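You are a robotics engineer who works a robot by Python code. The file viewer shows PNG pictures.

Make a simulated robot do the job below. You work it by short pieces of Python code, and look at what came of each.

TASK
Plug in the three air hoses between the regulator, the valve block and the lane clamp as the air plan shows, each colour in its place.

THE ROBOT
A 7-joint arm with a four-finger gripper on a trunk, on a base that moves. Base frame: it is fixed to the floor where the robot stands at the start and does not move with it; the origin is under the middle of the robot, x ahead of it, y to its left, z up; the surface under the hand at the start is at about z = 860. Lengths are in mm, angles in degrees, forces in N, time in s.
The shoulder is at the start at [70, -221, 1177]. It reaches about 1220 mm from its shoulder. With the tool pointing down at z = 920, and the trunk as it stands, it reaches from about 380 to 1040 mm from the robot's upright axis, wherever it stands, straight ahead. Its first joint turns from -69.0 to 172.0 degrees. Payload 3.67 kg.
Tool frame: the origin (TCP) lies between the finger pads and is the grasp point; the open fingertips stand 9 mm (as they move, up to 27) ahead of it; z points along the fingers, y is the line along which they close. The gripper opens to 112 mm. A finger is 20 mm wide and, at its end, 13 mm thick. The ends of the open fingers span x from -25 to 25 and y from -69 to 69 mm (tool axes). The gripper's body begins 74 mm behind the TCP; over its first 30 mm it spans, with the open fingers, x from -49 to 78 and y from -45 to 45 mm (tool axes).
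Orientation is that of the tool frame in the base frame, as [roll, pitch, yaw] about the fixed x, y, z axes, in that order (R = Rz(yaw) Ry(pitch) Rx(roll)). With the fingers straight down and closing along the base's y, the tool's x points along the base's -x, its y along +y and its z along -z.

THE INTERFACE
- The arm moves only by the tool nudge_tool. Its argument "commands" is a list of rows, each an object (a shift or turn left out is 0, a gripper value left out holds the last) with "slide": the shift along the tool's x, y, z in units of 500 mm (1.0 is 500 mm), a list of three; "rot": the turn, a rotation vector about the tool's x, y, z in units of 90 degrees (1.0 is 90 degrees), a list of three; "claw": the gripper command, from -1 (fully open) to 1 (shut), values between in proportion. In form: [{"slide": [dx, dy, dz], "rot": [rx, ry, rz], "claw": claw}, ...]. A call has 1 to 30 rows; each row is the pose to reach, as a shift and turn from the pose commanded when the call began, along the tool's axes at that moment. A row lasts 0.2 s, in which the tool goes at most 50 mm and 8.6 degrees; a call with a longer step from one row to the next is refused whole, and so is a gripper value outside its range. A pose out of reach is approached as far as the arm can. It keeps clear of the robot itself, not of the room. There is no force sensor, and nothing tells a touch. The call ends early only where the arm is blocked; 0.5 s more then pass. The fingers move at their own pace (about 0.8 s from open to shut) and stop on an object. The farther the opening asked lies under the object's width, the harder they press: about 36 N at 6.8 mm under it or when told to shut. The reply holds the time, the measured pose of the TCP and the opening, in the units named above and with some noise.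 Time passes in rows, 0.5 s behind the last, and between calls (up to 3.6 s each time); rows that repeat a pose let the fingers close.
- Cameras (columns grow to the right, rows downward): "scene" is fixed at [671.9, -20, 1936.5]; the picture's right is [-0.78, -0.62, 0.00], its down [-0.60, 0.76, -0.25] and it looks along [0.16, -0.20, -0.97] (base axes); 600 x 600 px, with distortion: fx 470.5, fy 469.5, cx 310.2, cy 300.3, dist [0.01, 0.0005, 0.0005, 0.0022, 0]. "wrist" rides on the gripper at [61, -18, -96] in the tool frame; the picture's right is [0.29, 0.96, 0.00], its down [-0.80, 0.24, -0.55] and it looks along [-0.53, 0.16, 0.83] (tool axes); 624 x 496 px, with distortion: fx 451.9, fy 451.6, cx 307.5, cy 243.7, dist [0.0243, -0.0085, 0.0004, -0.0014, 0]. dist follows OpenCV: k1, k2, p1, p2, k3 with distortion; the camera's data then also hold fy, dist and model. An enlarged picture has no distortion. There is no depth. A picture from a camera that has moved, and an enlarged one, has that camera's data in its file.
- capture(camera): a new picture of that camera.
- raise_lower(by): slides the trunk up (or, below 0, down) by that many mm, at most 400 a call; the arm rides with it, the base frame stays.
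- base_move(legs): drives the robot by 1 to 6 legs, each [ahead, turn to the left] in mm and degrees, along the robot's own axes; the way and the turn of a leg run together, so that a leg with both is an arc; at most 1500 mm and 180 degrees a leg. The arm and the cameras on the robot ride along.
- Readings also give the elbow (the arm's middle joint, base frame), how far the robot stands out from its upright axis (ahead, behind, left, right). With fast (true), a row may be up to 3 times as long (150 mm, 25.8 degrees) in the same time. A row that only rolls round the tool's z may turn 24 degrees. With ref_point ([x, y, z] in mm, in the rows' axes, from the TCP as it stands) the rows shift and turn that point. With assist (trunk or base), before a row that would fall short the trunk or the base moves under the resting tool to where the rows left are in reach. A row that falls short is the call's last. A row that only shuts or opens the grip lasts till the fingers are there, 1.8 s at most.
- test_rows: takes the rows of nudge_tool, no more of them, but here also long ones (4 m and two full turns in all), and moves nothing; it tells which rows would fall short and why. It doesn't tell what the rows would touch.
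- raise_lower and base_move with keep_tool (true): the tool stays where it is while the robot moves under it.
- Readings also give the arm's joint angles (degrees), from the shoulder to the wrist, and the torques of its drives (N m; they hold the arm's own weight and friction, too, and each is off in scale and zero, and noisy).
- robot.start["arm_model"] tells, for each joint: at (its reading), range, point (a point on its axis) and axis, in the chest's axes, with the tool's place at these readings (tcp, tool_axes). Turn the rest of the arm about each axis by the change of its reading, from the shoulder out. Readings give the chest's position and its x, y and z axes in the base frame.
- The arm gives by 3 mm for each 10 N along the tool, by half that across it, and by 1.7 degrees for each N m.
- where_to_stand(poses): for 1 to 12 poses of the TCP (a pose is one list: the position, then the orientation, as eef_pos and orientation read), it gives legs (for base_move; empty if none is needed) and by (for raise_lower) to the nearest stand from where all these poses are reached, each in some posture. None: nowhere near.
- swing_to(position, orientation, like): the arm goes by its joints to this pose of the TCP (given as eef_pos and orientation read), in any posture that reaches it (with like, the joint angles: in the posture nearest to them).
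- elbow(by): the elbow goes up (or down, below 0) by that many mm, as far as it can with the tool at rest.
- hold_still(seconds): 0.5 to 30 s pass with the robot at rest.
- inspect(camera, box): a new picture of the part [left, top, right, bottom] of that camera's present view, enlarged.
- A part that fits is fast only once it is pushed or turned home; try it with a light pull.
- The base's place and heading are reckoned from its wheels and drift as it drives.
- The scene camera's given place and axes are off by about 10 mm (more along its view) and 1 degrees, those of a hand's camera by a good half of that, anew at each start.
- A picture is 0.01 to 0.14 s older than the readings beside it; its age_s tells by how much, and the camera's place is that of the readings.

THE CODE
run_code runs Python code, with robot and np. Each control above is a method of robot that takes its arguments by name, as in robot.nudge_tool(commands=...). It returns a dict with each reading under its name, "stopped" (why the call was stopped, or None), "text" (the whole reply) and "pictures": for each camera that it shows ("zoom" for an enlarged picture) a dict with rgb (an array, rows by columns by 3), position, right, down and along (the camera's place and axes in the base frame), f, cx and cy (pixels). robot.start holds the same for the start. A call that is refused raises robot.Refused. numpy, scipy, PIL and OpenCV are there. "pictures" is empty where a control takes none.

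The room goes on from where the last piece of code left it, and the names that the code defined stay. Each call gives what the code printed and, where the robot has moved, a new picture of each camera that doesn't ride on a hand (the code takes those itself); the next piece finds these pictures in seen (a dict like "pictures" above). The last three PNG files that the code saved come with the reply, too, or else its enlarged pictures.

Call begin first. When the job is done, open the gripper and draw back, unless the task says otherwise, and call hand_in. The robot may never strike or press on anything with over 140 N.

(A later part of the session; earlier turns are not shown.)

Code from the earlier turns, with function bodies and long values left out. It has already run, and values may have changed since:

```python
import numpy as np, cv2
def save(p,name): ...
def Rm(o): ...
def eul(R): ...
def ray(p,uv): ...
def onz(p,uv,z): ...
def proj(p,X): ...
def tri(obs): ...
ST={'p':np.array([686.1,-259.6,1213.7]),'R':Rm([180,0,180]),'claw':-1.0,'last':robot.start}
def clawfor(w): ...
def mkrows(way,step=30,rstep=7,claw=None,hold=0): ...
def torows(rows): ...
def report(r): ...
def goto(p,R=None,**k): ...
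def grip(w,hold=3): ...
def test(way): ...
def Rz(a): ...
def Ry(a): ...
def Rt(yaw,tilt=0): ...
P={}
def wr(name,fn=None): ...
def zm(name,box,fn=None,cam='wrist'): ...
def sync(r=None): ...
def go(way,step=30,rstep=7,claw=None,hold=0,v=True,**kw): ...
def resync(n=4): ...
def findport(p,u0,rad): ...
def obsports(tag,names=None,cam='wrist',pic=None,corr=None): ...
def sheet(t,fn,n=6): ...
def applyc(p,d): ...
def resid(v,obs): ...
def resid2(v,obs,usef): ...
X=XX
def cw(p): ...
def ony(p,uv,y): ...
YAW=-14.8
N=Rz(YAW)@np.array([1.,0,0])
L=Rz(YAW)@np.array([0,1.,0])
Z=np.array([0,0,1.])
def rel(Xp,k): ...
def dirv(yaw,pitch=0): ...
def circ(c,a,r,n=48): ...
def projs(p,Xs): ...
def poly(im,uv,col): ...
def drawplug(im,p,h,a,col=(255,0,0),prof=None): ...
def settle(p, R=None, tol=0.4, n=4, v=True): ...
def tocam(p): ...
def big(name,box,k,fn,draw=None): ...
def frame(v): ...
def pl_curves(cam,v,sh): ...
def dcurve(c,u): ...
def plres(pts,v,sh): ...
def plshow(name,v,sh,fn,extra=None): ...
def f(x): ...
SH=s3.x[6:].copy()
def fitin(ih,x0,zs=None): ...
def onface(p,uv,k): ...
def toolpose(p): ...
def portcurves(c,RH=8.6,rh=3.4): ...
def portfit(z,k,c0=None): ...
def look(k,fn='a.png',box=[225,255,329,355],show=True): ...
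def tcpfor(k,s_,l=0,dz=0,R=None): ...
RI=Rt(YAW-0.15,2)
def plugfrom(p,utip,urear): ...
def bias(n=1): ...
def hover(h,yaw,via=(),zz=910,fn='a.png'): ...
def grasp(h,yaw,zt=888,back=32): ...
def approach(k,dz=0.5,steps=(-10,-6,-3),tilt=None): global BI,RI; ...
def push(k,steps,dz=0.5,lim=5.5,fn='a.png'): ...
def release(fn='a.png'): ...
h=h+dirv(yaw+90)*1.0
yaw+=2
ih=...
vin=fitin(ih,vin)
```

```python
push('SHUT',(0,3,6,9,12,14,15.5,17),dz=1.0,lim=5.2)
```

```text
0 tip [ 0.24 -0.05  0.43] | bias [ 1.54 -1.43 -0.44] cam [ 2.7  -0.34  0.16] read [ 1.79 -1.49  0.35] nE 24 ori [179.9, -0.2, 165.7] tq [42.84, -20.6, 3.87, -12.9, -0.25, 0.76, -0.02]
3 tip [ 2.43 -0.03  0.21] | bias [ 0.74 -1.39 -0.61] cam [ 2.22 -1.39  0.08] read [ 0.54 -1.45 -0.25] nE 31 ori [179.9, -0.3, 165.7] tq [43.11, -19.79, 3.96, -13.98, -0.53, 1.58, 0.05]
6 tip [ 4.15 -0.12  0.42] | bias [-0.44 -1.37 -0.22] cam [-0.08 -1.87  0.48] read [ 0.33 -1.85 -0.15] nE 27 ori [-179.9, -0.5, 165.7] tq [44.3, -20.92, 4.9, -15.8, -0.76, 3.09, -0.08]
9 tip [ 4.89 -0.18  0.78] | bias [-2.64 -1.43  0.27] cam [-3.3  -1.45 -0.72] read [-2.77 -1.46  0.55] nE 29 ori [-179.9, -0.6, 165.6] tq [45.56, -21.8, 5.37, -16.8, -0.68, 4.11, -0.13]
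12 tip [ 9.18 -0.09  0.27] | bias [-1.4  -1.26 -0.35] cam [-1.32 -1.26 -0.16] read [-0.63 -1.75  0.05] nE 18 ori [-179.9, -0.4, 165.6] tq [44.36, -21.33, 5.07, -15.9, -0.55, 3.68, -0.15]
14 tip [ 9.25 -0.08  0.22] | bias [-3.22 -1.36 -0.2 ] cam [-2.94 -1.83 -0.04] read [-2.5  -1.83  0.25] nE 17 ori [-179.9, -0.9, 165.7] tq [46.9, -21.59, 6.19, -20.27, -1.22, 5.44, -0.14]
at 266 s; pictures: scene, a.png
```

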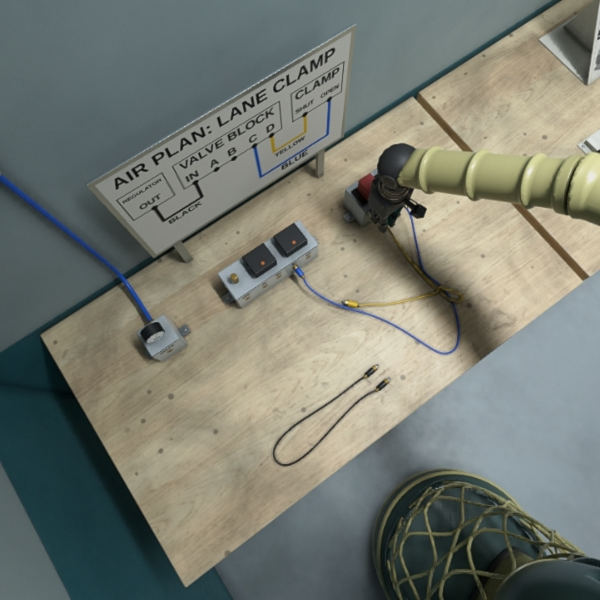

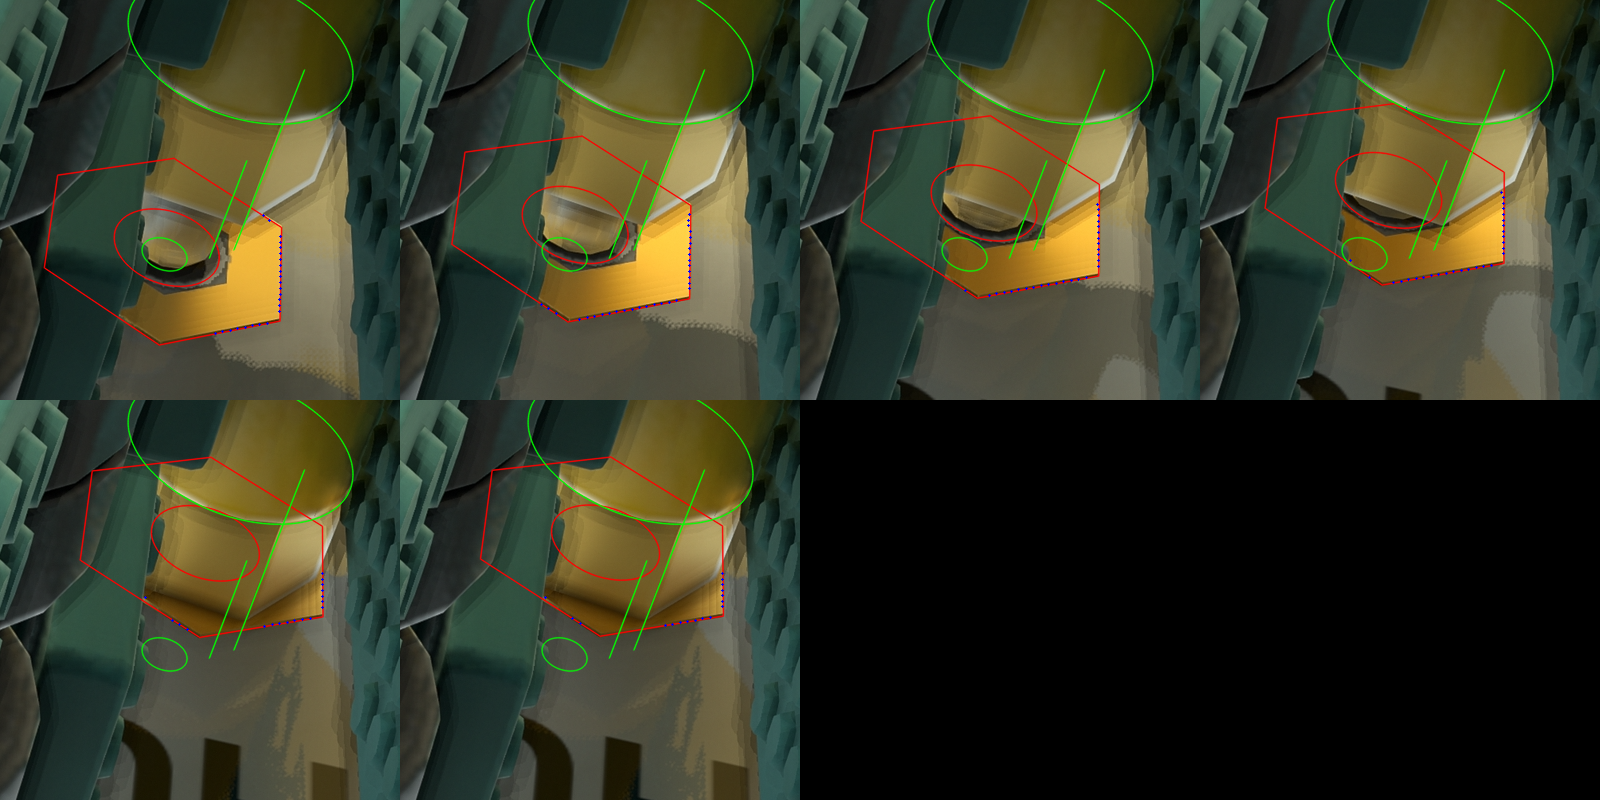

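```python
push('SHUT',(9,6,9),dz=0.6,lim=99,fn='b.png')
release()
goto([720,-310,960],Rt(10),claw=-1)
p=wr('y7','c.png')
```

```text
9 tip [10.47 -0.15  0.52] | bias [ 2.75 -1.36  0.02] cam [ 3.21 -0.95 -0.22] read [ 2.28 -1.78  0.25] nE 7 ori [-179.9, -0.1, 165.6] tq [42.86, -20.37, 4.71, -12.78, 0.05, 0.96, -0.29]
6 tip [ 9.22 -0.08  0.32] | bias [ 4.36 -1.29 -0.46] cam [ 4.84 -0.53  0.22] read [ 5.16 -1.71 -0.05] nE 24 ori [-179.9, 0.3, 165.6] tq [40.67, -19.94, 3.98, -9.26, 0.36, -0.72, -0.27]
9 tip [ 9.12 -0.14  0.44] | bias [ 1.37 -1.48 -0.11] cam [ 1.51 -0.57  0.48] read [ 2.18 -1.81  0.15] nE 11 ori [-179.8, 0.0, 165.9] tq [41.89, -20.43, 4.48, -11.72, 0.11, 0.66, -0.1]
t 268.6 pos [842.3, -496.6, 924.9] ori [-179.8, -0.1, 165.9] w 27.8 err [ 1.85 -2.    0.15] [-0.22 -0.05  0.18] stop None
t 270.7 pos [801.7, -485.9, 1014.9] ori [179.9, 0.3, 165.1] w 27.8 err [-0.08 -1.52  0.15] [ 0.02 -0.32 -0.1 ] stop None
t 272.4 pos [719.9, -310.4, 960.2] ori [-179.7, 0.1, -170.0] w 112.1 err [-0.1 -0.4  0.2] [-0.28 -0.15 -0.  ] stop None
at 272 s; pictures: scene, b.png, a.png, c.png
```

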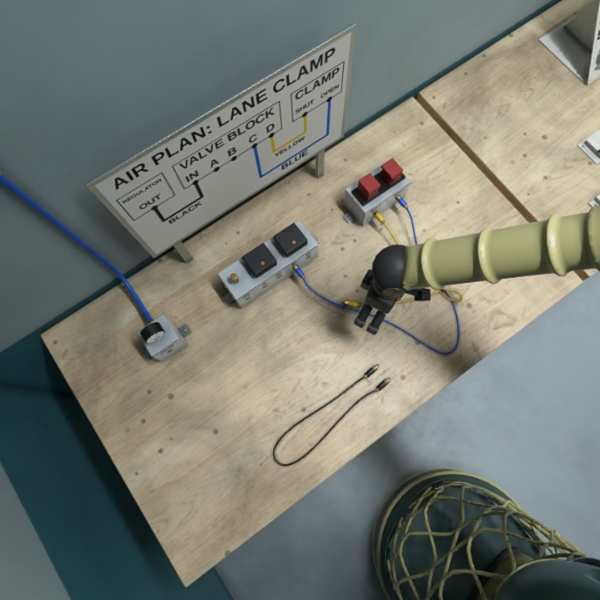

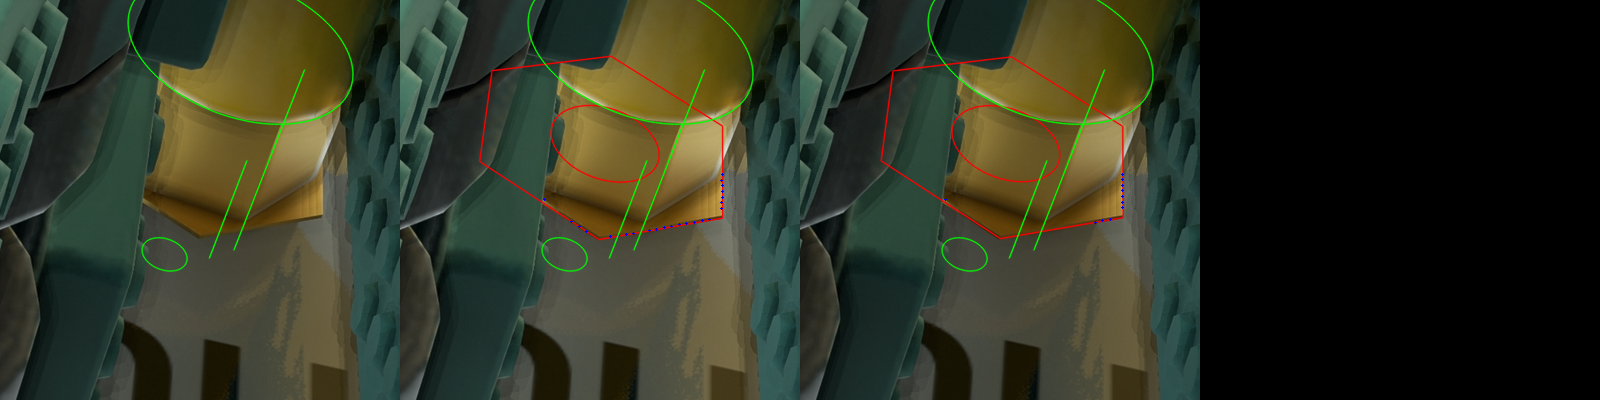

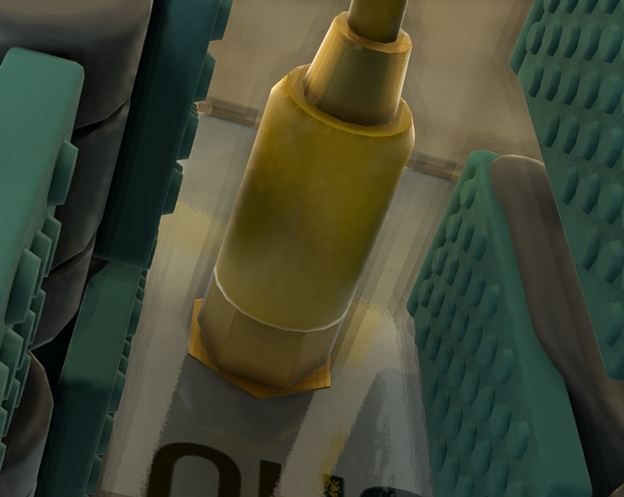

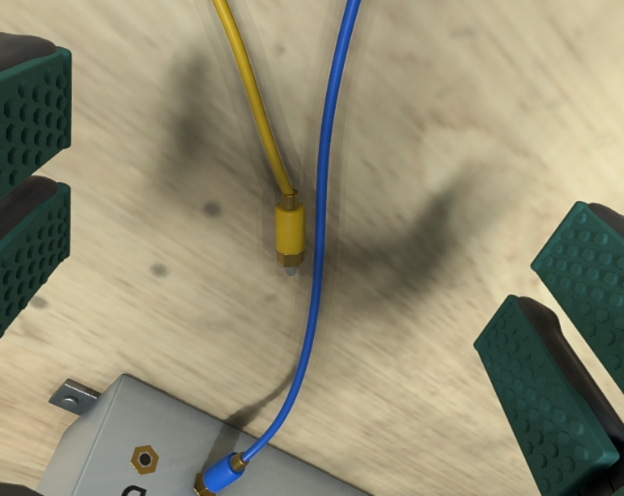

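```python
c=cw(P['y7'])
Y=np.array([onz(c,u,z) for u,z in [((290,192),867),((270,150),865),((250,90),863),((235,45),862.5),((219,0),862.5)]]); print(Y)
B=np.array([onz(c,u,862.5) for u in [(318,260),(322,190),(329,120),(340,55),(353,0)]]); print(B)
g=Y[2]*0.5+Y[3]*0.5; d=Y[1]-Y[4]; gy=np.degrees(np.arctan2(d[1],d[0])); print(g,gy)
go([([g[0],g[1],945],Rt(gy))],claw=clawfor(18))
goto(np.array([g[0],g[1],905])-bias()*[1,1,0],step=15,hold=1)
p=wr('hv','a.png'); zm('hvz',[220,80,420,300],'b.png')
```

```text
[[ 755.76 -302.06  867.  ]
 [ 742.64 -317.77  865.  ]
 [ 724.16 -334.84  863.  ]
 [ 711.6  -346.19  862.5 ]
 [ 700.36 -356.71  862.5 ]]
[[ 786.02 -272.16  862.5 ]
 [ 750.49 -288.73  862.5 ]
 [ 720.75 -301.22  862.5 ]
 [ 696.81 -309.42  862.5 ]
 [ 678.71 -314.24  862.5 ]]
[ 717.88 -340.51  862.75] 42.63902846082493
t 273.9 pos [719.1, -339.9, 944.2] ori [-179.9, 0.2, -136.9] w 17.8 err [ 1.22  0.61 -0.8 ] [ 0.06 -0.21  0.46] stop None
t 275.3 pos [717.8, -341.6, 905.6] ori [180.0, 0.1, -137.1] w 17.8 err [ 1.14 -0.47  0.6 ] [ 0.07 -0.07  0.26] stop None
at 275 s; pictures: scene, a.png, b.png
```

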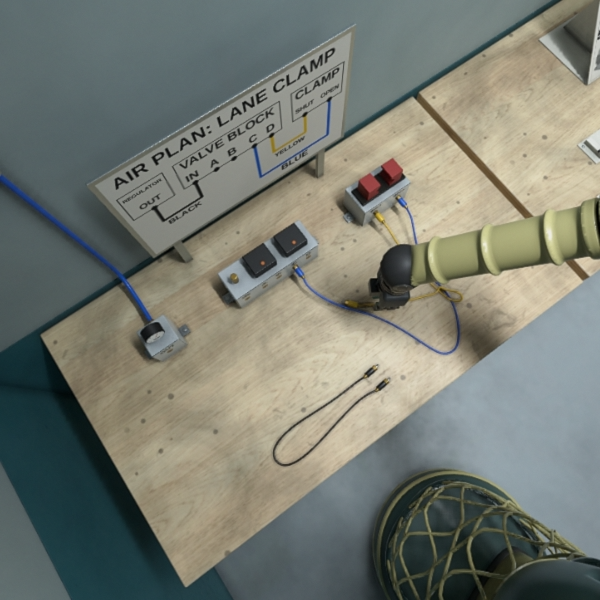

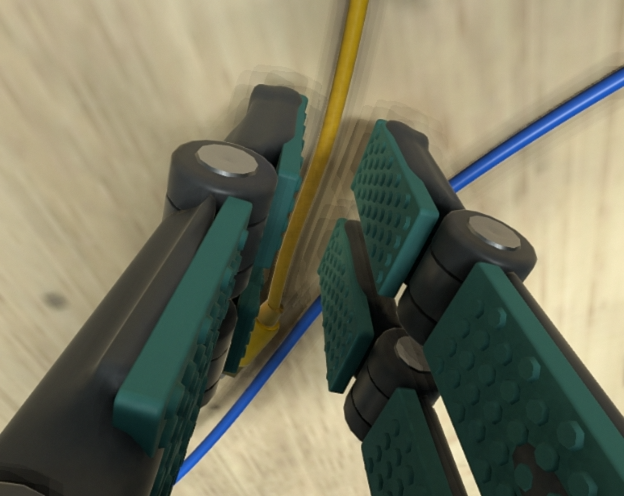

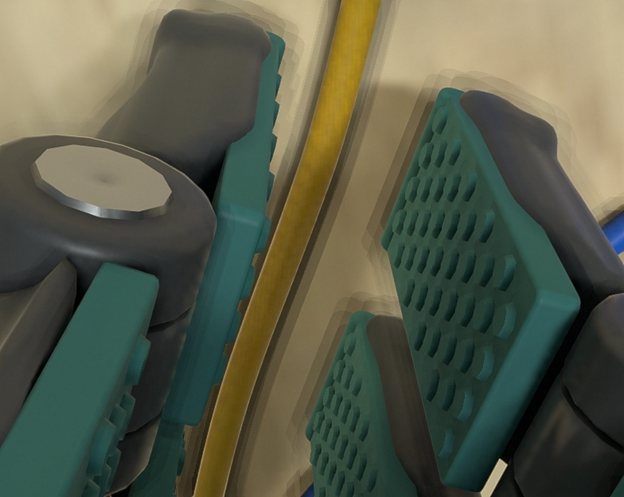

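```python
b=((toolpose(P['hvz'])[0]+np.array(ST['last']['eef_pos']))/2-ST['p']); print(b)
goto(np.array([g[0]-1.5,g[1]-1.5,887.3])-b,step=11,hold=1)
r=grip(0,hold=3)
p0=ST['p'].copy()
go([(p0+[0,-8,5],Rt(gy-3)),(p0+[8,-32,5],Rt(20)),(p0+[8,-32,2],Rt(20))],step=6,rstep=3,hold=1)
wr('w','a.png')
grip(20,hold=2)
goto(ST['p']+Z*70,step=15)
goto([735,-350,960],Rt(10),claw=-1)
wr('y8','b.png')
```

```text
[ 1.46 -1.3   0.63]
t 276.1 pos [715.3, -342.0, 888.2] ori [179.9, 0.1, -137.1] w 17.8 err [ 0.38 -1.28  1.53] [ 0.14 -0.01  0.26] stop None
t 277.2 pos [715.5, -342.4, 888.1] ori [179.9, 0.1, -137.1] w 4.0 err [ 0.58 -1.68  1.43] [ 0.14 -0.01  0.26] stop None
t 279.5 pos [723.3, -374.4, 888.6] ori [-180.0, 0.0, -159.8] w 4.0 err [ 0.38 -1.68 -0.07] [-0.  -0.   0.2] stop None
t 280.5 pos [723.8, -374.8, 888.8] ori [179.9, 0.0, -159.8] w 19.9 err [ 0.88 -2.08  0.13] [0.09 0.03 0.2 ] stop None
t 281.9 pos [724.7, -374.8, 959.2] ori [179.8, 0.1, -159.7] w 19.9 err [ 1.78 -2.08  0.53] [ 0.22 -0.02  0.3 ] stop None
t 282.7 pos [736.4, -352.3, 960.9] ori [-179.9, 0.1, -169.9] w 111.3 err [ 1.4 -2.3  0.9] [-0.08 -0.12  0.1 ] stop None
at 283 s; pictures: scene, a.png, b.png
```

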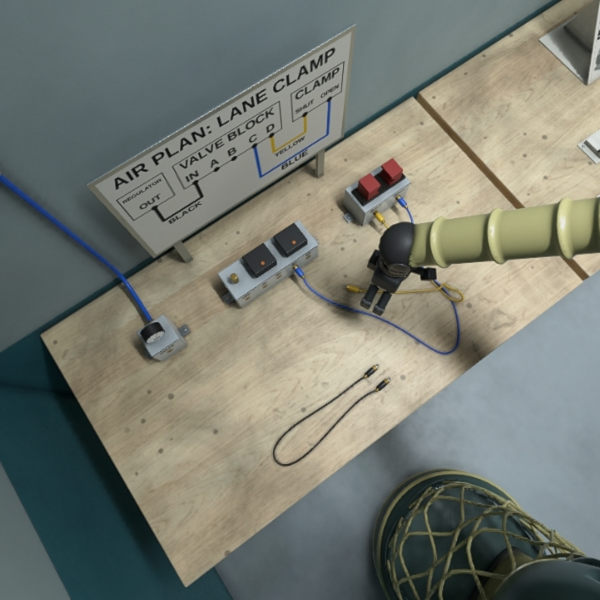

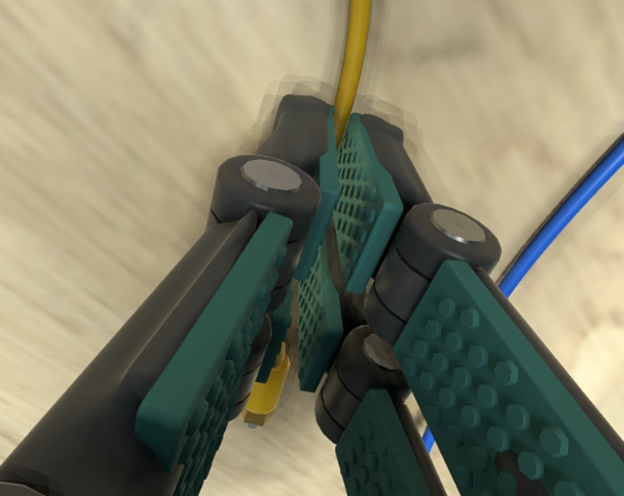

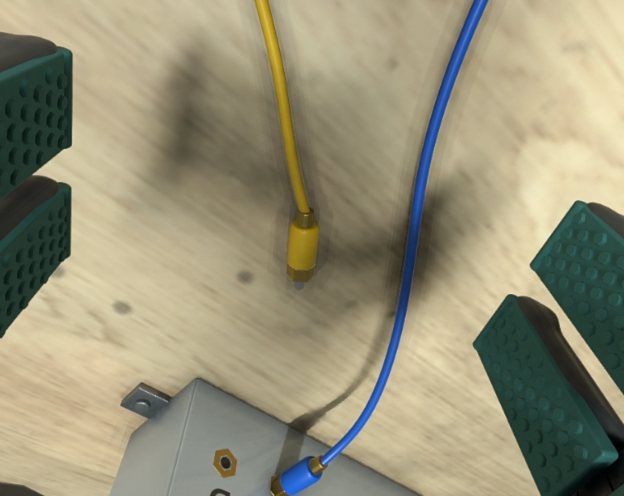

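```python
h,yaw=plugfrom(P['y8'],(298,288),(305,212))
hover(h,yaw)
```

```text
len 44.9 h [ 812.22 -320.47  867.  ] yaw 22.4
t 285.2 pos [785.1, -333.0, 910.5] ori [-180.0, -0.2, -157.4] w 27.8 err [ 2.84 -1.99  0.5 ] [-0.08  0.18  0.22] stop None
cam tcp [ 784.03 -332.26  909.55] read [785.1, -333.0, 910.5] want [ 782.63 -332.65  910.  ] [128.9, 31.8, 20.9, 96.0, -51.5, -48.8, 5.8]
at 285 s; pictures: scene, a.png
```

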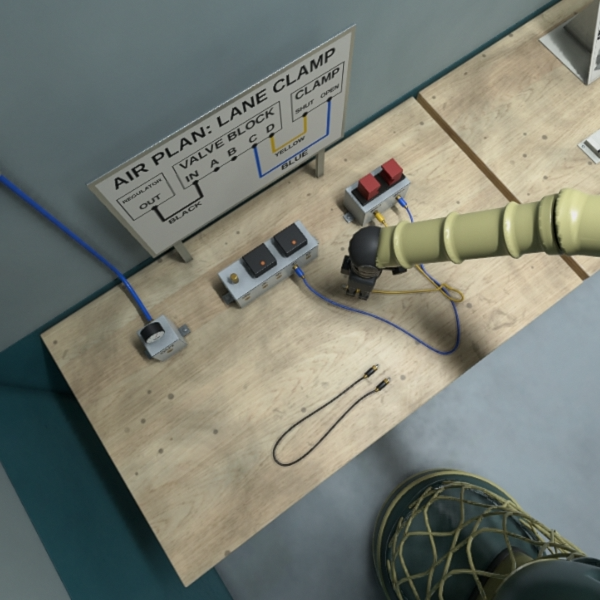

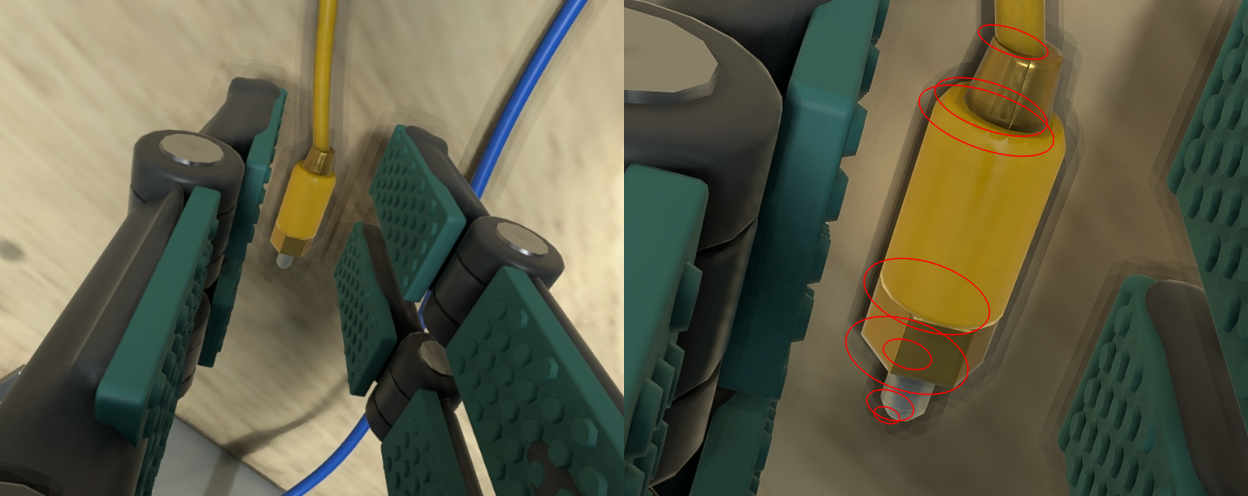

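```python
h=h+dirv(yaw+90)*1.3
grasp(h,yaw,back=32.5)
assert 12.5<ST['last']['gripper_width']<15.5
go([(X['D']-N*90-L*15+Z*27,Rt(-5,1)),(X['D']-N*62+Z*23,Rt(YAW,1))],step=15,rstep=5,hold=1)
z=zm('ih2',[235,245,339,345]); big('ih2',[200,120,460,360],4,'b.png')
z=zm('ih1',[240,190,370,340]); wr('w','c.png')
```

```text
t 286.4 pos [780.6, -332.7, 889.8] ori [-180.0, -0.2, -157.4] w 27.8 err [ 1.23 -2.68  1.83] [-0.08  0.18  0.22] stop None
t 287.7 pos [780.4, -330.8, 887.8] ori [-180.0, -0.2, -157.4] w 13.5 err [ 1.03 -0.78 -0.17] [-0.08  0.18  0.22] stop None
t 288.9 pos [781.7, -332.5, 923.3] ori [179.9, -0.2, -157.4] w 13.5 err [ 2.33 -2.48  0.33] [0.02 0.22 0.22] stop None
t 291.7 pos [861.5, -295.5, 928.3] ori [179.9, 0.9, 165.2] w 14.0 err [ 0.09 -1.52  0.22] [0.12 0.07 0.  ] stop None
at 292 s; pictures: scene, a.png, b.png, c.png
```

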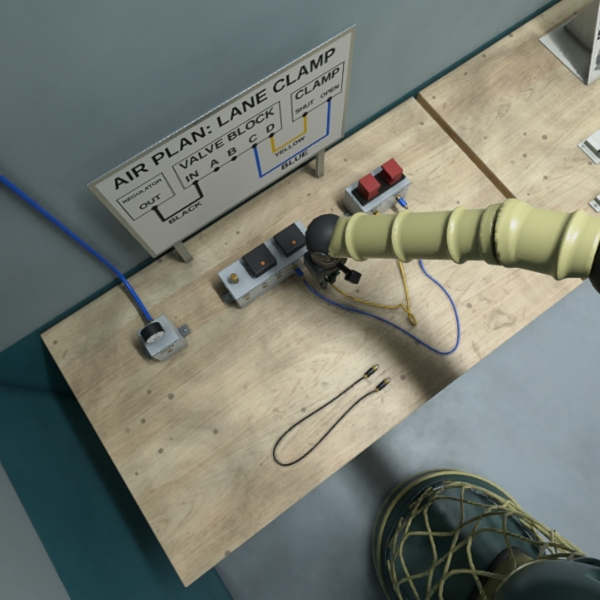

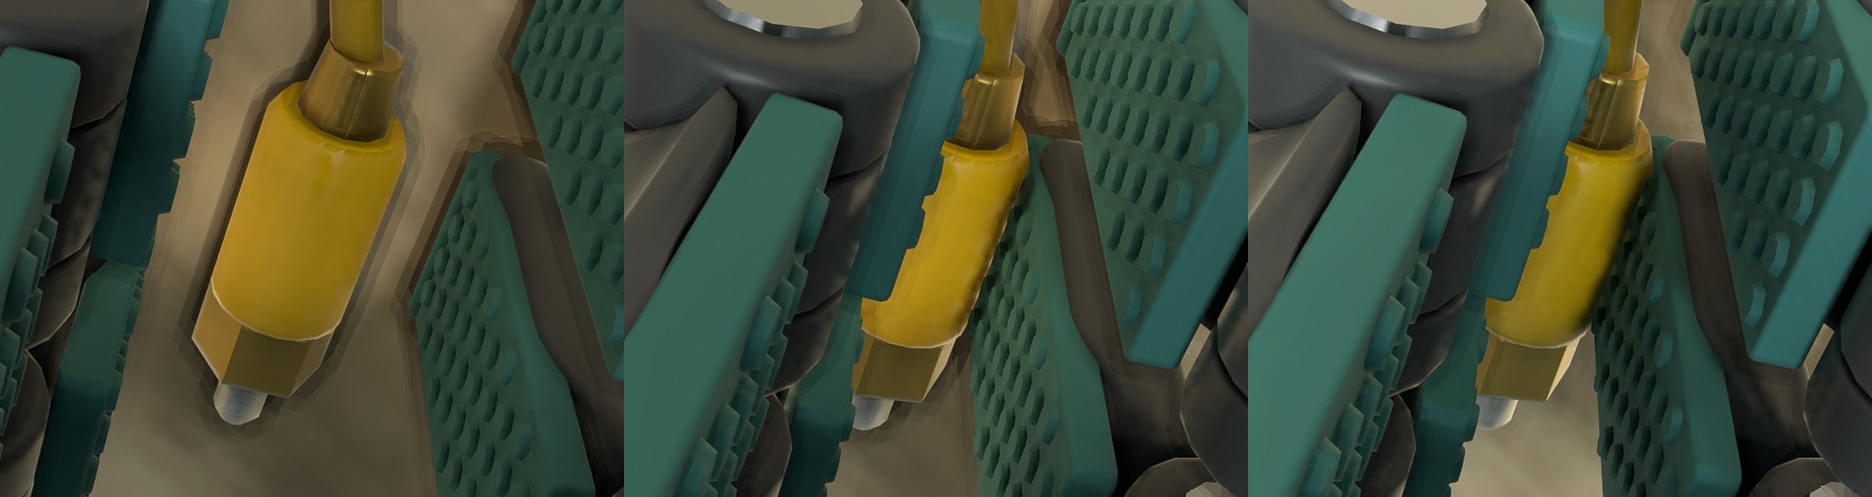

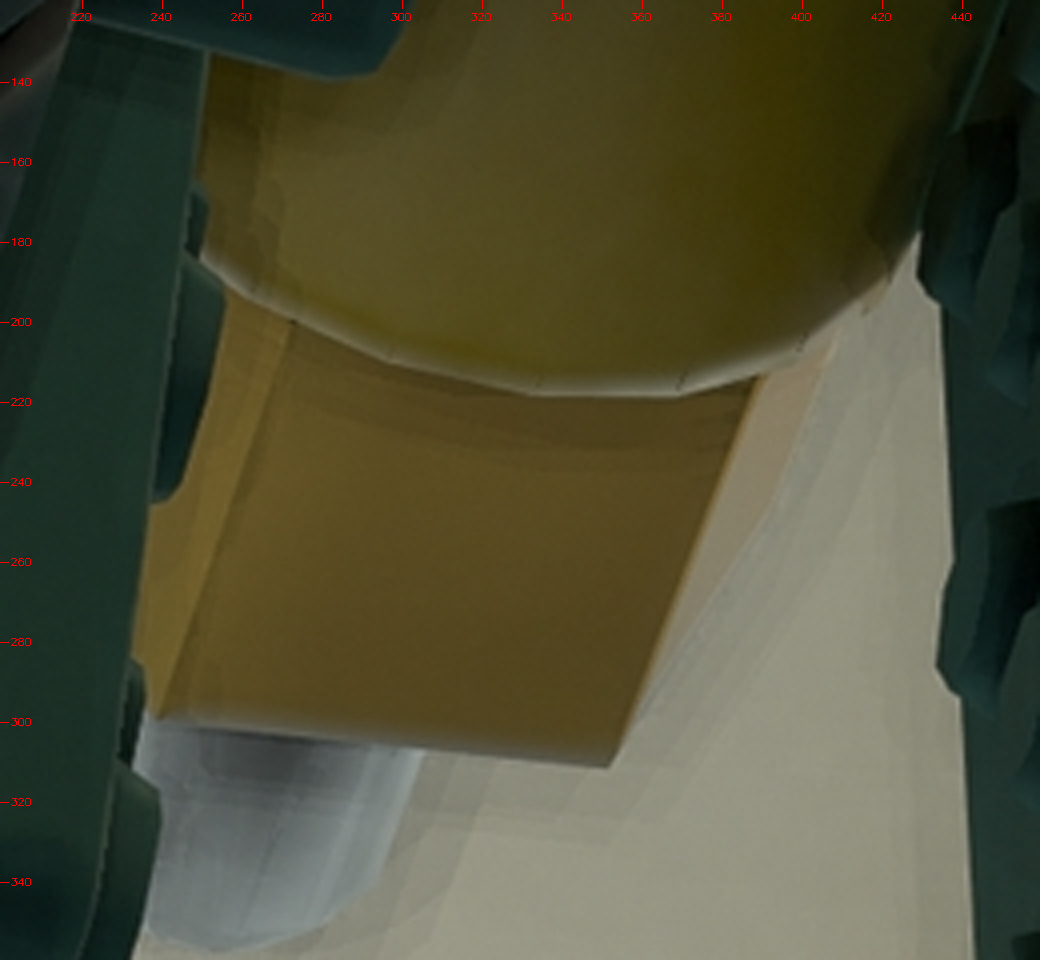

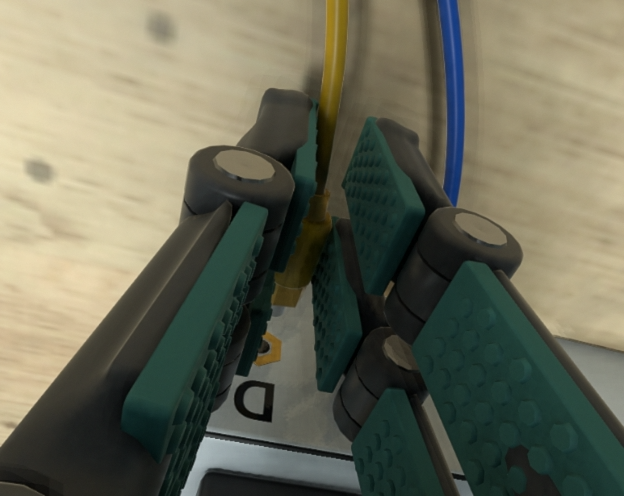

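```python
ih={'ih2':dict(V1=[(239,299)],V2=[(352,312)],V3=[(392,249)],E1=[(273,201)],E2=[(391,214)],E3=[(409,206)],arc=[(251,186),(263,195),(297,210),(334,219),(369,219),(400,209),(421,190)],stemR=[(307,307),(294,340)],tip=[(240,355),(255,358)])}
vin=fitin(ih,vin)
approach('D',dz=0.4)
zm('sc',[360,260,460,360],'b.png',cam='scene')
```

```text
pose [-33.04   0.52  21.36   0.1   -0.7    8.9 ] sd [0.5  0.13 0.57 0.17 0.23 0.31] rms 0.6021517009310755 tip [-42.35   0.54  21.47]
tip [-10.98   0.47   1.47] | bias [-0.67 -1.24  0.96] cam [-0.12 -1.65  2.34] read [ 0.35 -1.35  1.09] nE 42 ori [179.8, 1.1, 165.2] tq [44.99, -9.23, 2.47, -12.39, -0.43, 0.34, 0.06]
tip [-5.25  0.62  0.19] | bias [-0.04 -0.81  0.51] cam [ 0.35 -1.31  1.52] read [0.45 0.13 0.43] nE 35 ori [179.8, 1.1, 165.2] tq [46.1, -9.36, 2.2, -12.34, -0.42, 0.3, 0.05]
tip [-0.92  0.56  0.33] | bias [ 1.68 -0.59  0.3 ] cam [ 2.83 -1.81  0.09] read [ 1.1  -2.04  0.53] nE 34 ori [179.8, 1.1, 165.2] tq [46.34, -8.41, 2.55, -12.39, -0.27, 0.34, -0.03]
at 294 s; pictures: scene, a.png, b.png
```

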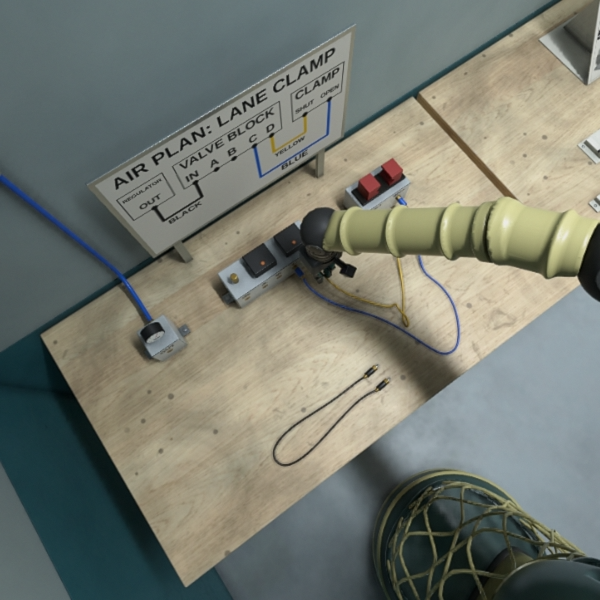

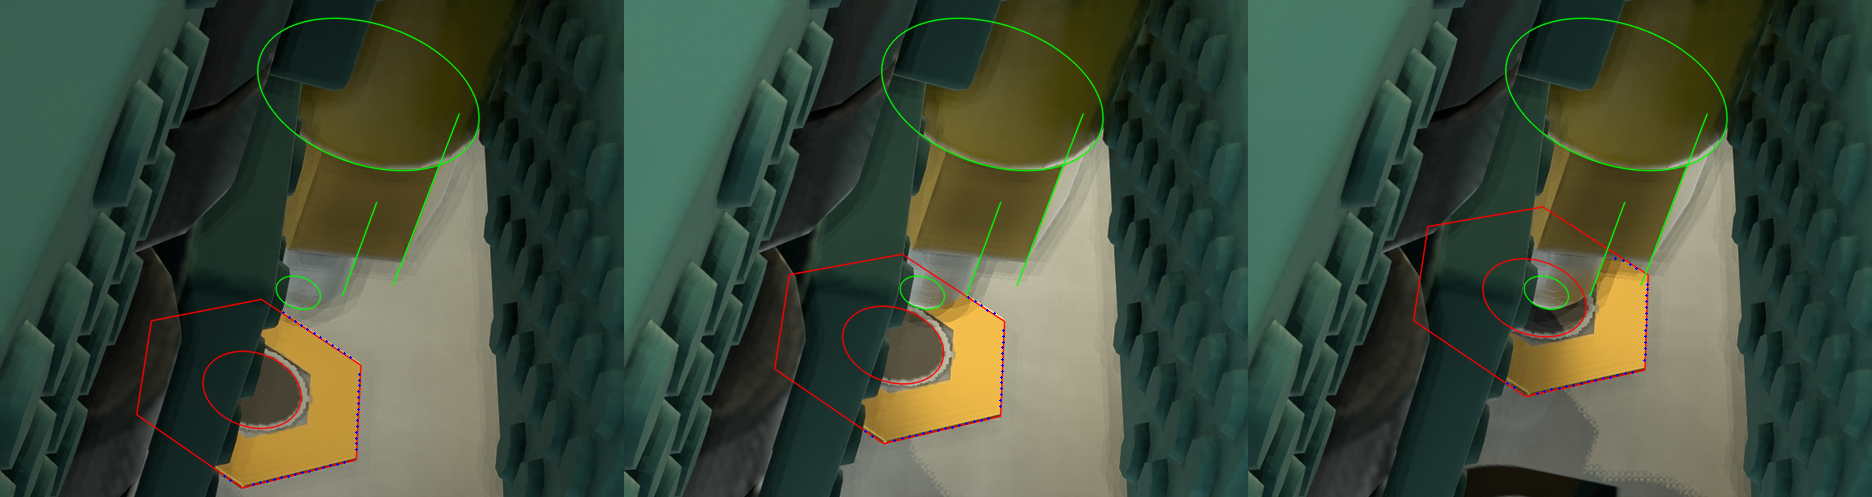

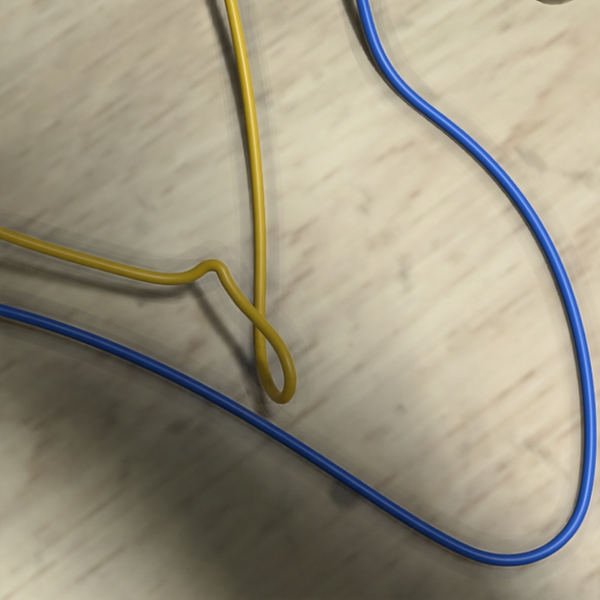

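```python
push('D',(0,3,6,9,12,14,15.5,17),dz=0.4,lim=5.2)
```

```text
0 tip [-0.34  0.42  0.7 ] | bias [ 0.52 -0.59  0.43] cam [ 0.43 -0.21 -0.13] read [ 0.04 -0.07  0.59] nE 31 ori [179.8, 1.1, 165.2] tq [45.56, -8.8, 2.35, -12.91, -0.2, 0.24, 0.0]
3 tip [ 2.16  0.17 -0.31] | bias [ 0.17 -0.69 -0.29] cam [ 0.92 -1.71  0.35] read [ 0.01 -0.73 -0.61] nE 31 ori [179.9, 0.7, 165.1] tq [46.64, -9.48, 2.88, -14.91, -0.52, 1.23, -0.09]
6 tip [ 4.34  0.17 -0.37] | bias [-0.58 -0.65 -0.18] cam [-0.1  -0.36  0.15] read [0.07 0.18 0.69] nE 31 ori [180.0, 0.3, 165.2] tq [47.88, -8.26, 2.67, -16.45, -0.95, 2.4, 0.06]
9 tip [ 5.56  0.17 -0.4 ] | bias [-2.2  -0.66  0.09] cam [-2.26 -0.43  0.46] read [-1.39 -0.13  0.49] nE 37 ori [-180.0, 0.1, 165.1] tq [49.1, -9.43, 2.59, -18.97, -1.45, 3.46, -0.01]
12 tip [ 9.49  0.13 -0.15] | bias [-1.33 -0.64  0.22] cam [-2.   -0.55 -0.1 ] read [ 0.03 -0.83  1.09] nE 19 ori [-180.0, 0.2, 165.0] tq [49.86, -9.03, 3.06, -17.65, -1.14, 3.24, 0.03]
14 tip [ 7.24 -0.56 -2.23] | bias [-5.55 -1.36 -1.79] cam [-3.94 -0.54 -0.  ] read [-1.94 -0.92  1.09] nE 12 ori [-180.0, 0.2, 165.1] tq [50.09, -8.82, 3.39, -19.81, -1.43, 3.89, 0.0]
15.5 tip [9.32 0.07 0.05] | bias [-4.96 -0.7   0.51] cam [-5.03 -0.71  1.08] read [-3.35 -0.9   1.19] nE 17 ori [-180.0, 0.0, 165.1] tq [51.53, -8.34, 2.83, -21.63, -1.84, 4.95, -0.14]
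17 tip [9.3  0.06 0.07] | bias [-6.44 -0.75  0.61] cam [-6.48 -0.72  1.18] read [-4.85 -0.9   1.29] nE 15 ori [179.9, 0.0, 165.1] tq [51.49, -7.79, 3.41, -22.72, -2.11, 5.53, -0.06]
at 300 s; pictures: scene, a.png
```

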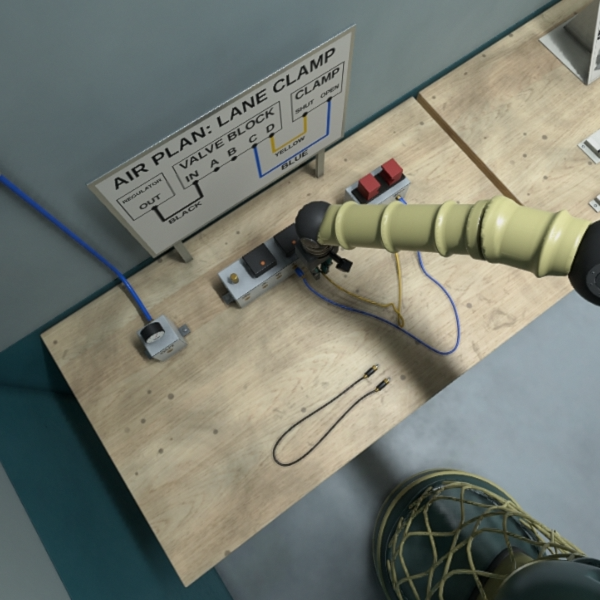

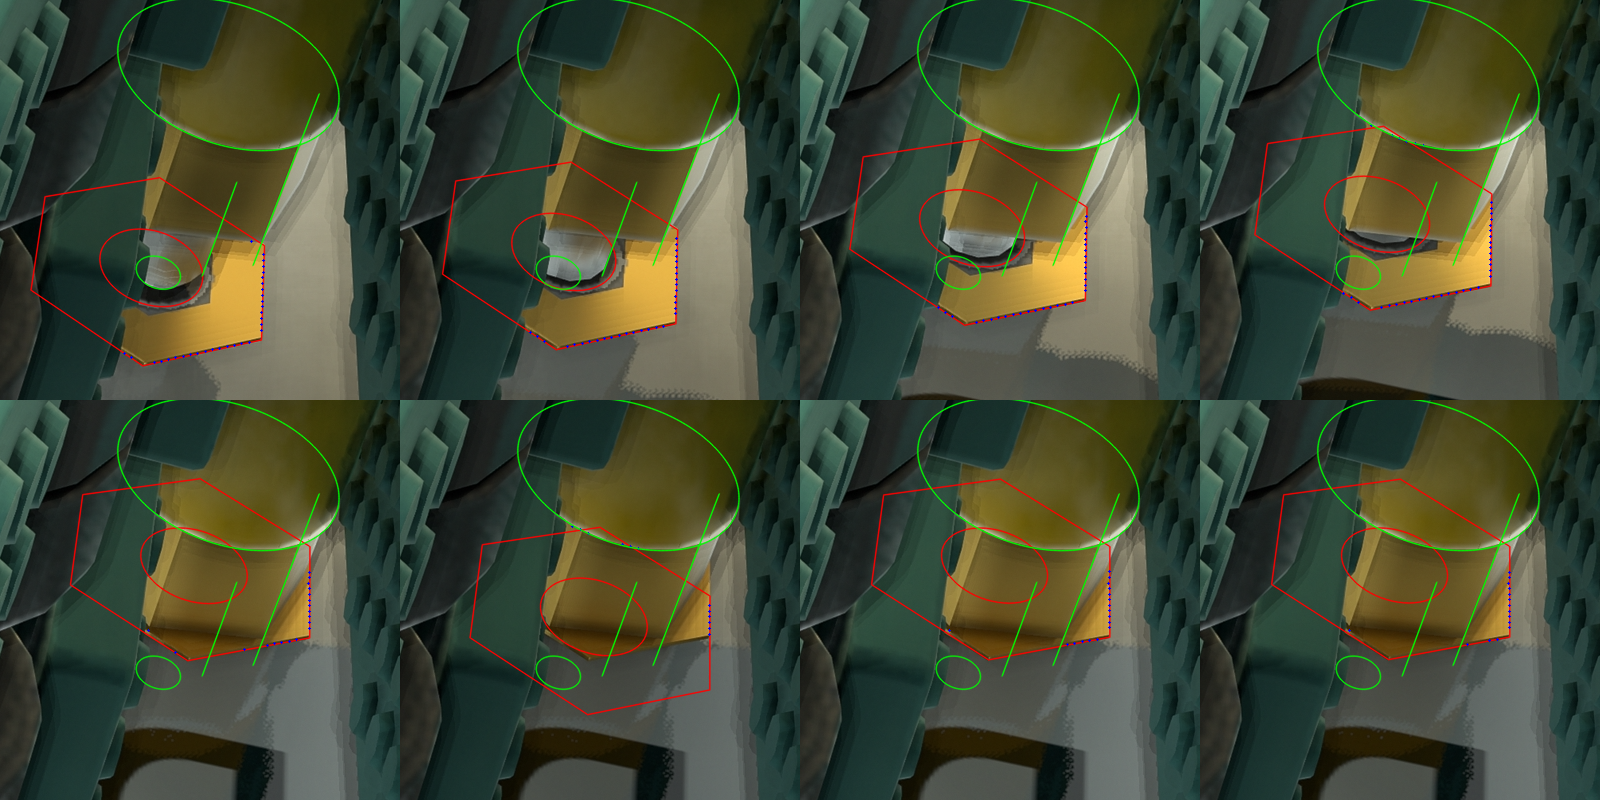

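```python
push('D',(10,7,10),dz=0.2,lim=99,fn='b.png')
def release(fn='a.png',w=24):
    grip(w,hold=2)
    z=zm('rel',[220,170,380,340],fn)
    go([(ST['p']+Z*30-N*3,RI),(ST['p']+Z*90-N*40,Rt(YAW))],step=15)
release()
go([([700,-200,1010],Rt(-50)),([630,-140,980],Rt(-100))],claw=-1)
p=wr('k0','c.png'); print(ST['last']['joint angles'])
```

```text
10 tip [10.03  0.33 -0.69] | bias [ 1.13 -0.54 -0.28] cam [ 1.56 -1.07 -0.76] read [ 1.98 -1.05  1.09] nE 22 ori [179.9, 0.5, 165.2] tq [49.8, -8.26, 3.2, -15.13, -0.64, 0.86, -0.01]
7 tip [ 9.61  0.18 -0.23] | bias [ 3.61 -0.81 -0.03] cam [ 3.83 -0.42  0.35] read [ 4.89 -1.07  0.89] nE 28 ori [179.8, 0.8, 165.3] tq [47.48, -8.5, 3.12, -12.19, -0.17, -0.76, 0.08]
10 tip [ 9.8   0.24 -0.39] | bias [ 0.89 -0.72  0.  ] cam [ 1.61 -0.65  0.29] read [ 1.96 -0.95  1.19] nE 28 ori [179.9, 0.5, 165.2] tq [49.48, -9.33, 3.25, -14.85, -0.66, 1.01, 0.02]
t 302.6 pos [890.1, -301.5, 927.0] ori [-179.8, 0.8, 165.2] w 23.8 err [ 1.15 -0.62  1.19] [-0.22 -0.05  0.24] stop None
t 304.7 pos [852.0, -292.3, 1015.8] ori [-179.9, 0.4, 165.2] w 23.8 err [ 1.72 -1.64 -0.01] [-0.2  -0.36 -0.  ] stop None
t 307.8 pos [629.1, -140.9, 980.4] ori [179.8, 0.2, 80.1] w 111.8 err [-0.9 -0.9  0.4] [-0.23 -0.16  0.1 ] stop None
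[149.0, -2.6, 8.2, 119.9, -4.6, -29.0, 112.3]
at 308 s; pictures: scene, b.png, a.png, c.png
```

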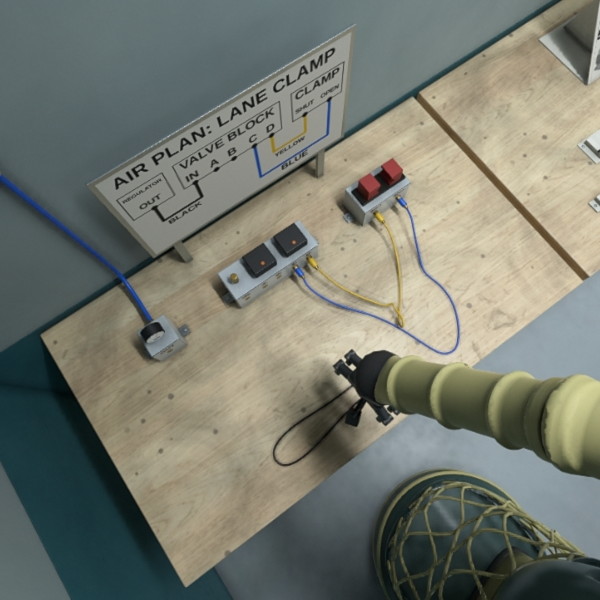

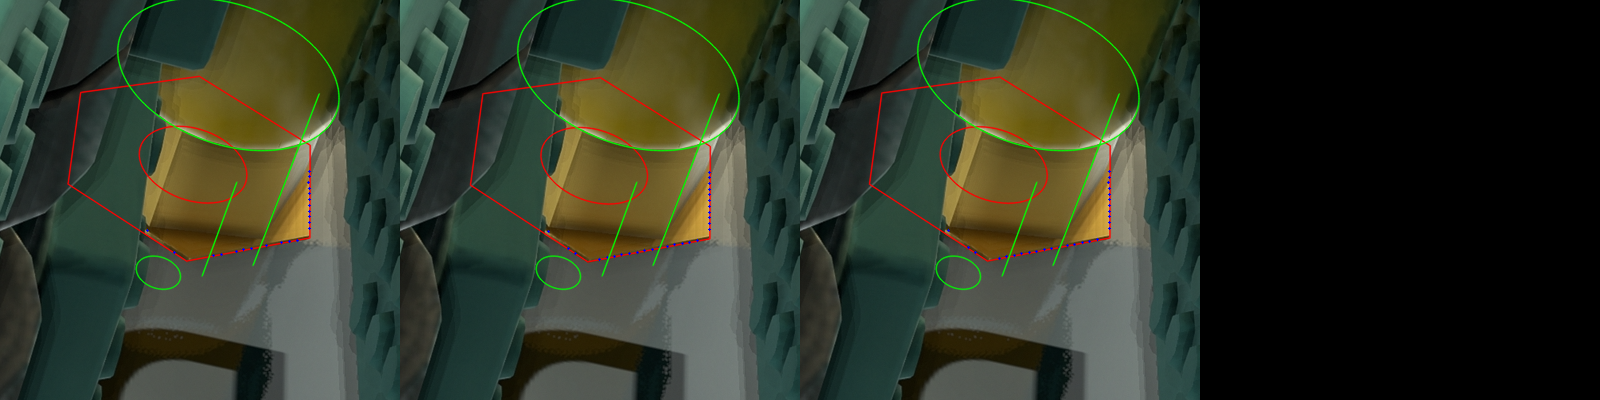

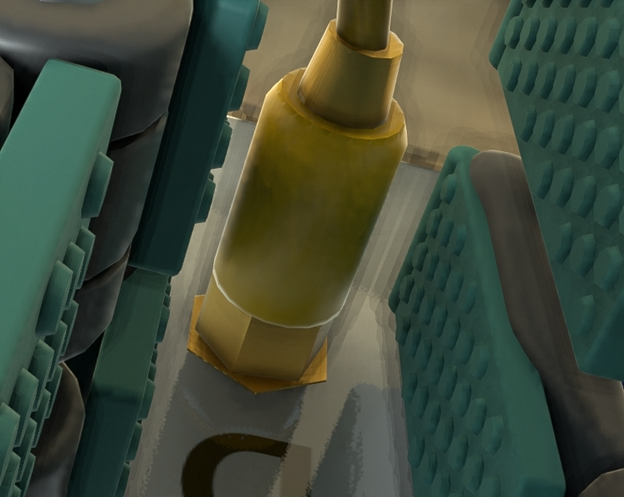

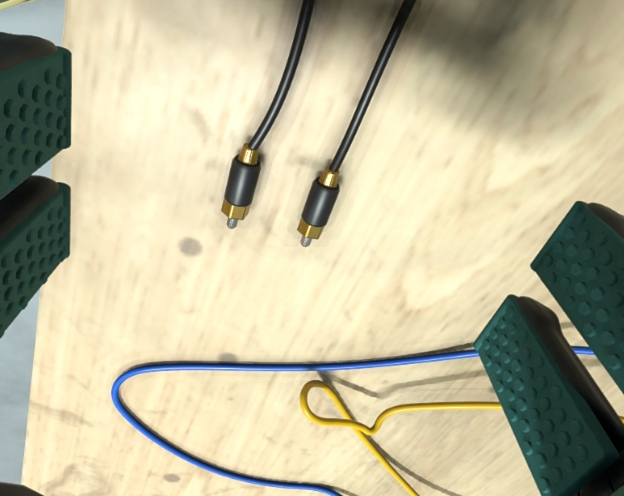

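```python
h,yaw=plugfrom(P['k0'],(304,246),(332,171))
h2,yaw2=plugfrom(P['k0'],(231,228),(251,146))
hover(h,yaw)
```

```text
len 45.5 h [ 636.93 -210.53  867.  ] yaw -100.4
len 46.6 h [ 598.24 -203.13  867.  ] yaw -99.9
t 310.0 pos [641.3, -177.7, 911.4] ori [179.9, 0.1, 79.7] w 28.4 err [-1.32  0.    1.4 ] [-0.12 -0.08  0.1 ] stop None
cam tcp [ 643.63 -178.35  911.38] read [641.3, -177.7, 911.4] want [ 642.71 -179.05  910.  ] [141.3, -0.6, 4.8, 118.4, -7.0, -23.0, 110.9]
at 310 s; pictures: scene, a.png
```

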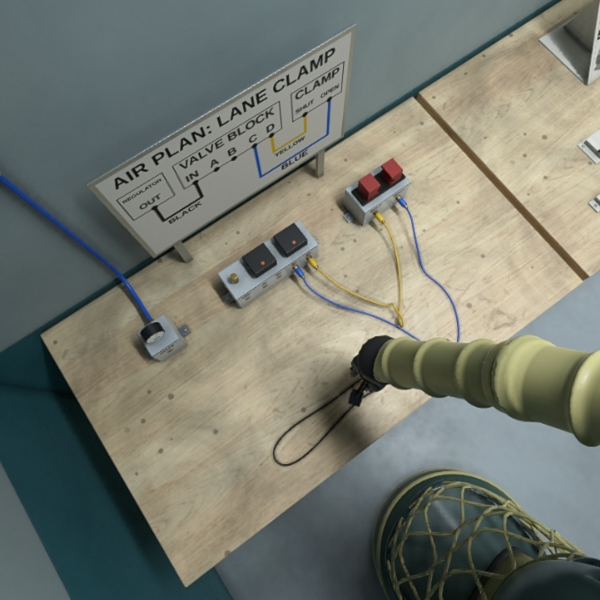

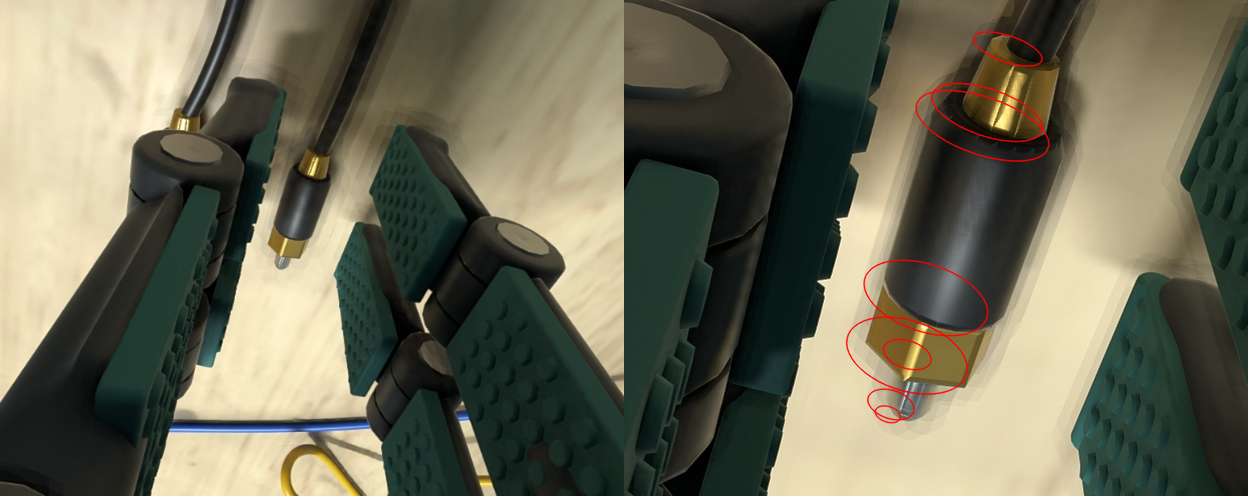

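```python
h=h+dirv(yaw+90)*1.8
grasp(h,yaw,back=32.5)
assert 12.5<ST['last']['gripper_width']<15.5
go([([760,-165,940],Rt(-70)),([865,-85,940],Rt(-42)),([920,20,935],Rt(-20)),([925,80,925],Rt(-10))],step=18,rstep=5)
goto(np.array([925,80,889])-bias(),step=10,hold=1)
zm('sc',[130,300,410,480],'b.png',cam='scene')
```

```text
t 311.0 pos [644.7, -179.7, 886.8] ori [179.9, 0.1, 79.7] w 28.4 err [-0.02 -1.14  0.19] [-0.12 -0.08  0.1 ] stop None
t 312.3 pos [645.4, -180.6, 887.2] ori [179.9, 0.1, 79.7] w 13.7 err [ 0.68 -2.04  0.59] [-0.12 -0.08  0.1 ] stop None
t 313.4 pos [644.0, -180.6, 922.6] ori [179.9, 0.1, 79.7] w 13.6 err [-0.72 -2.04  0.99] [-0.12 -0.08  0.1 ] stop None
t 319.4 pos [924.7, 79.7, 925.9] ori [179.7, 0.2, 170.3] w 13.6 err [-0.3 -0.3  0.9] [ 0.26 -0.25  0.3 ] stop None
t 320.8 pos [924.2, 79.2, 888.4] ori [179.8, 0.3, 170.1] w 13.6 err [-1.1 -1.1  0.3] [ 0.15 -0.33  0.1 ] stop None
at 321 s; pictures: scene, a.png, b.png
```

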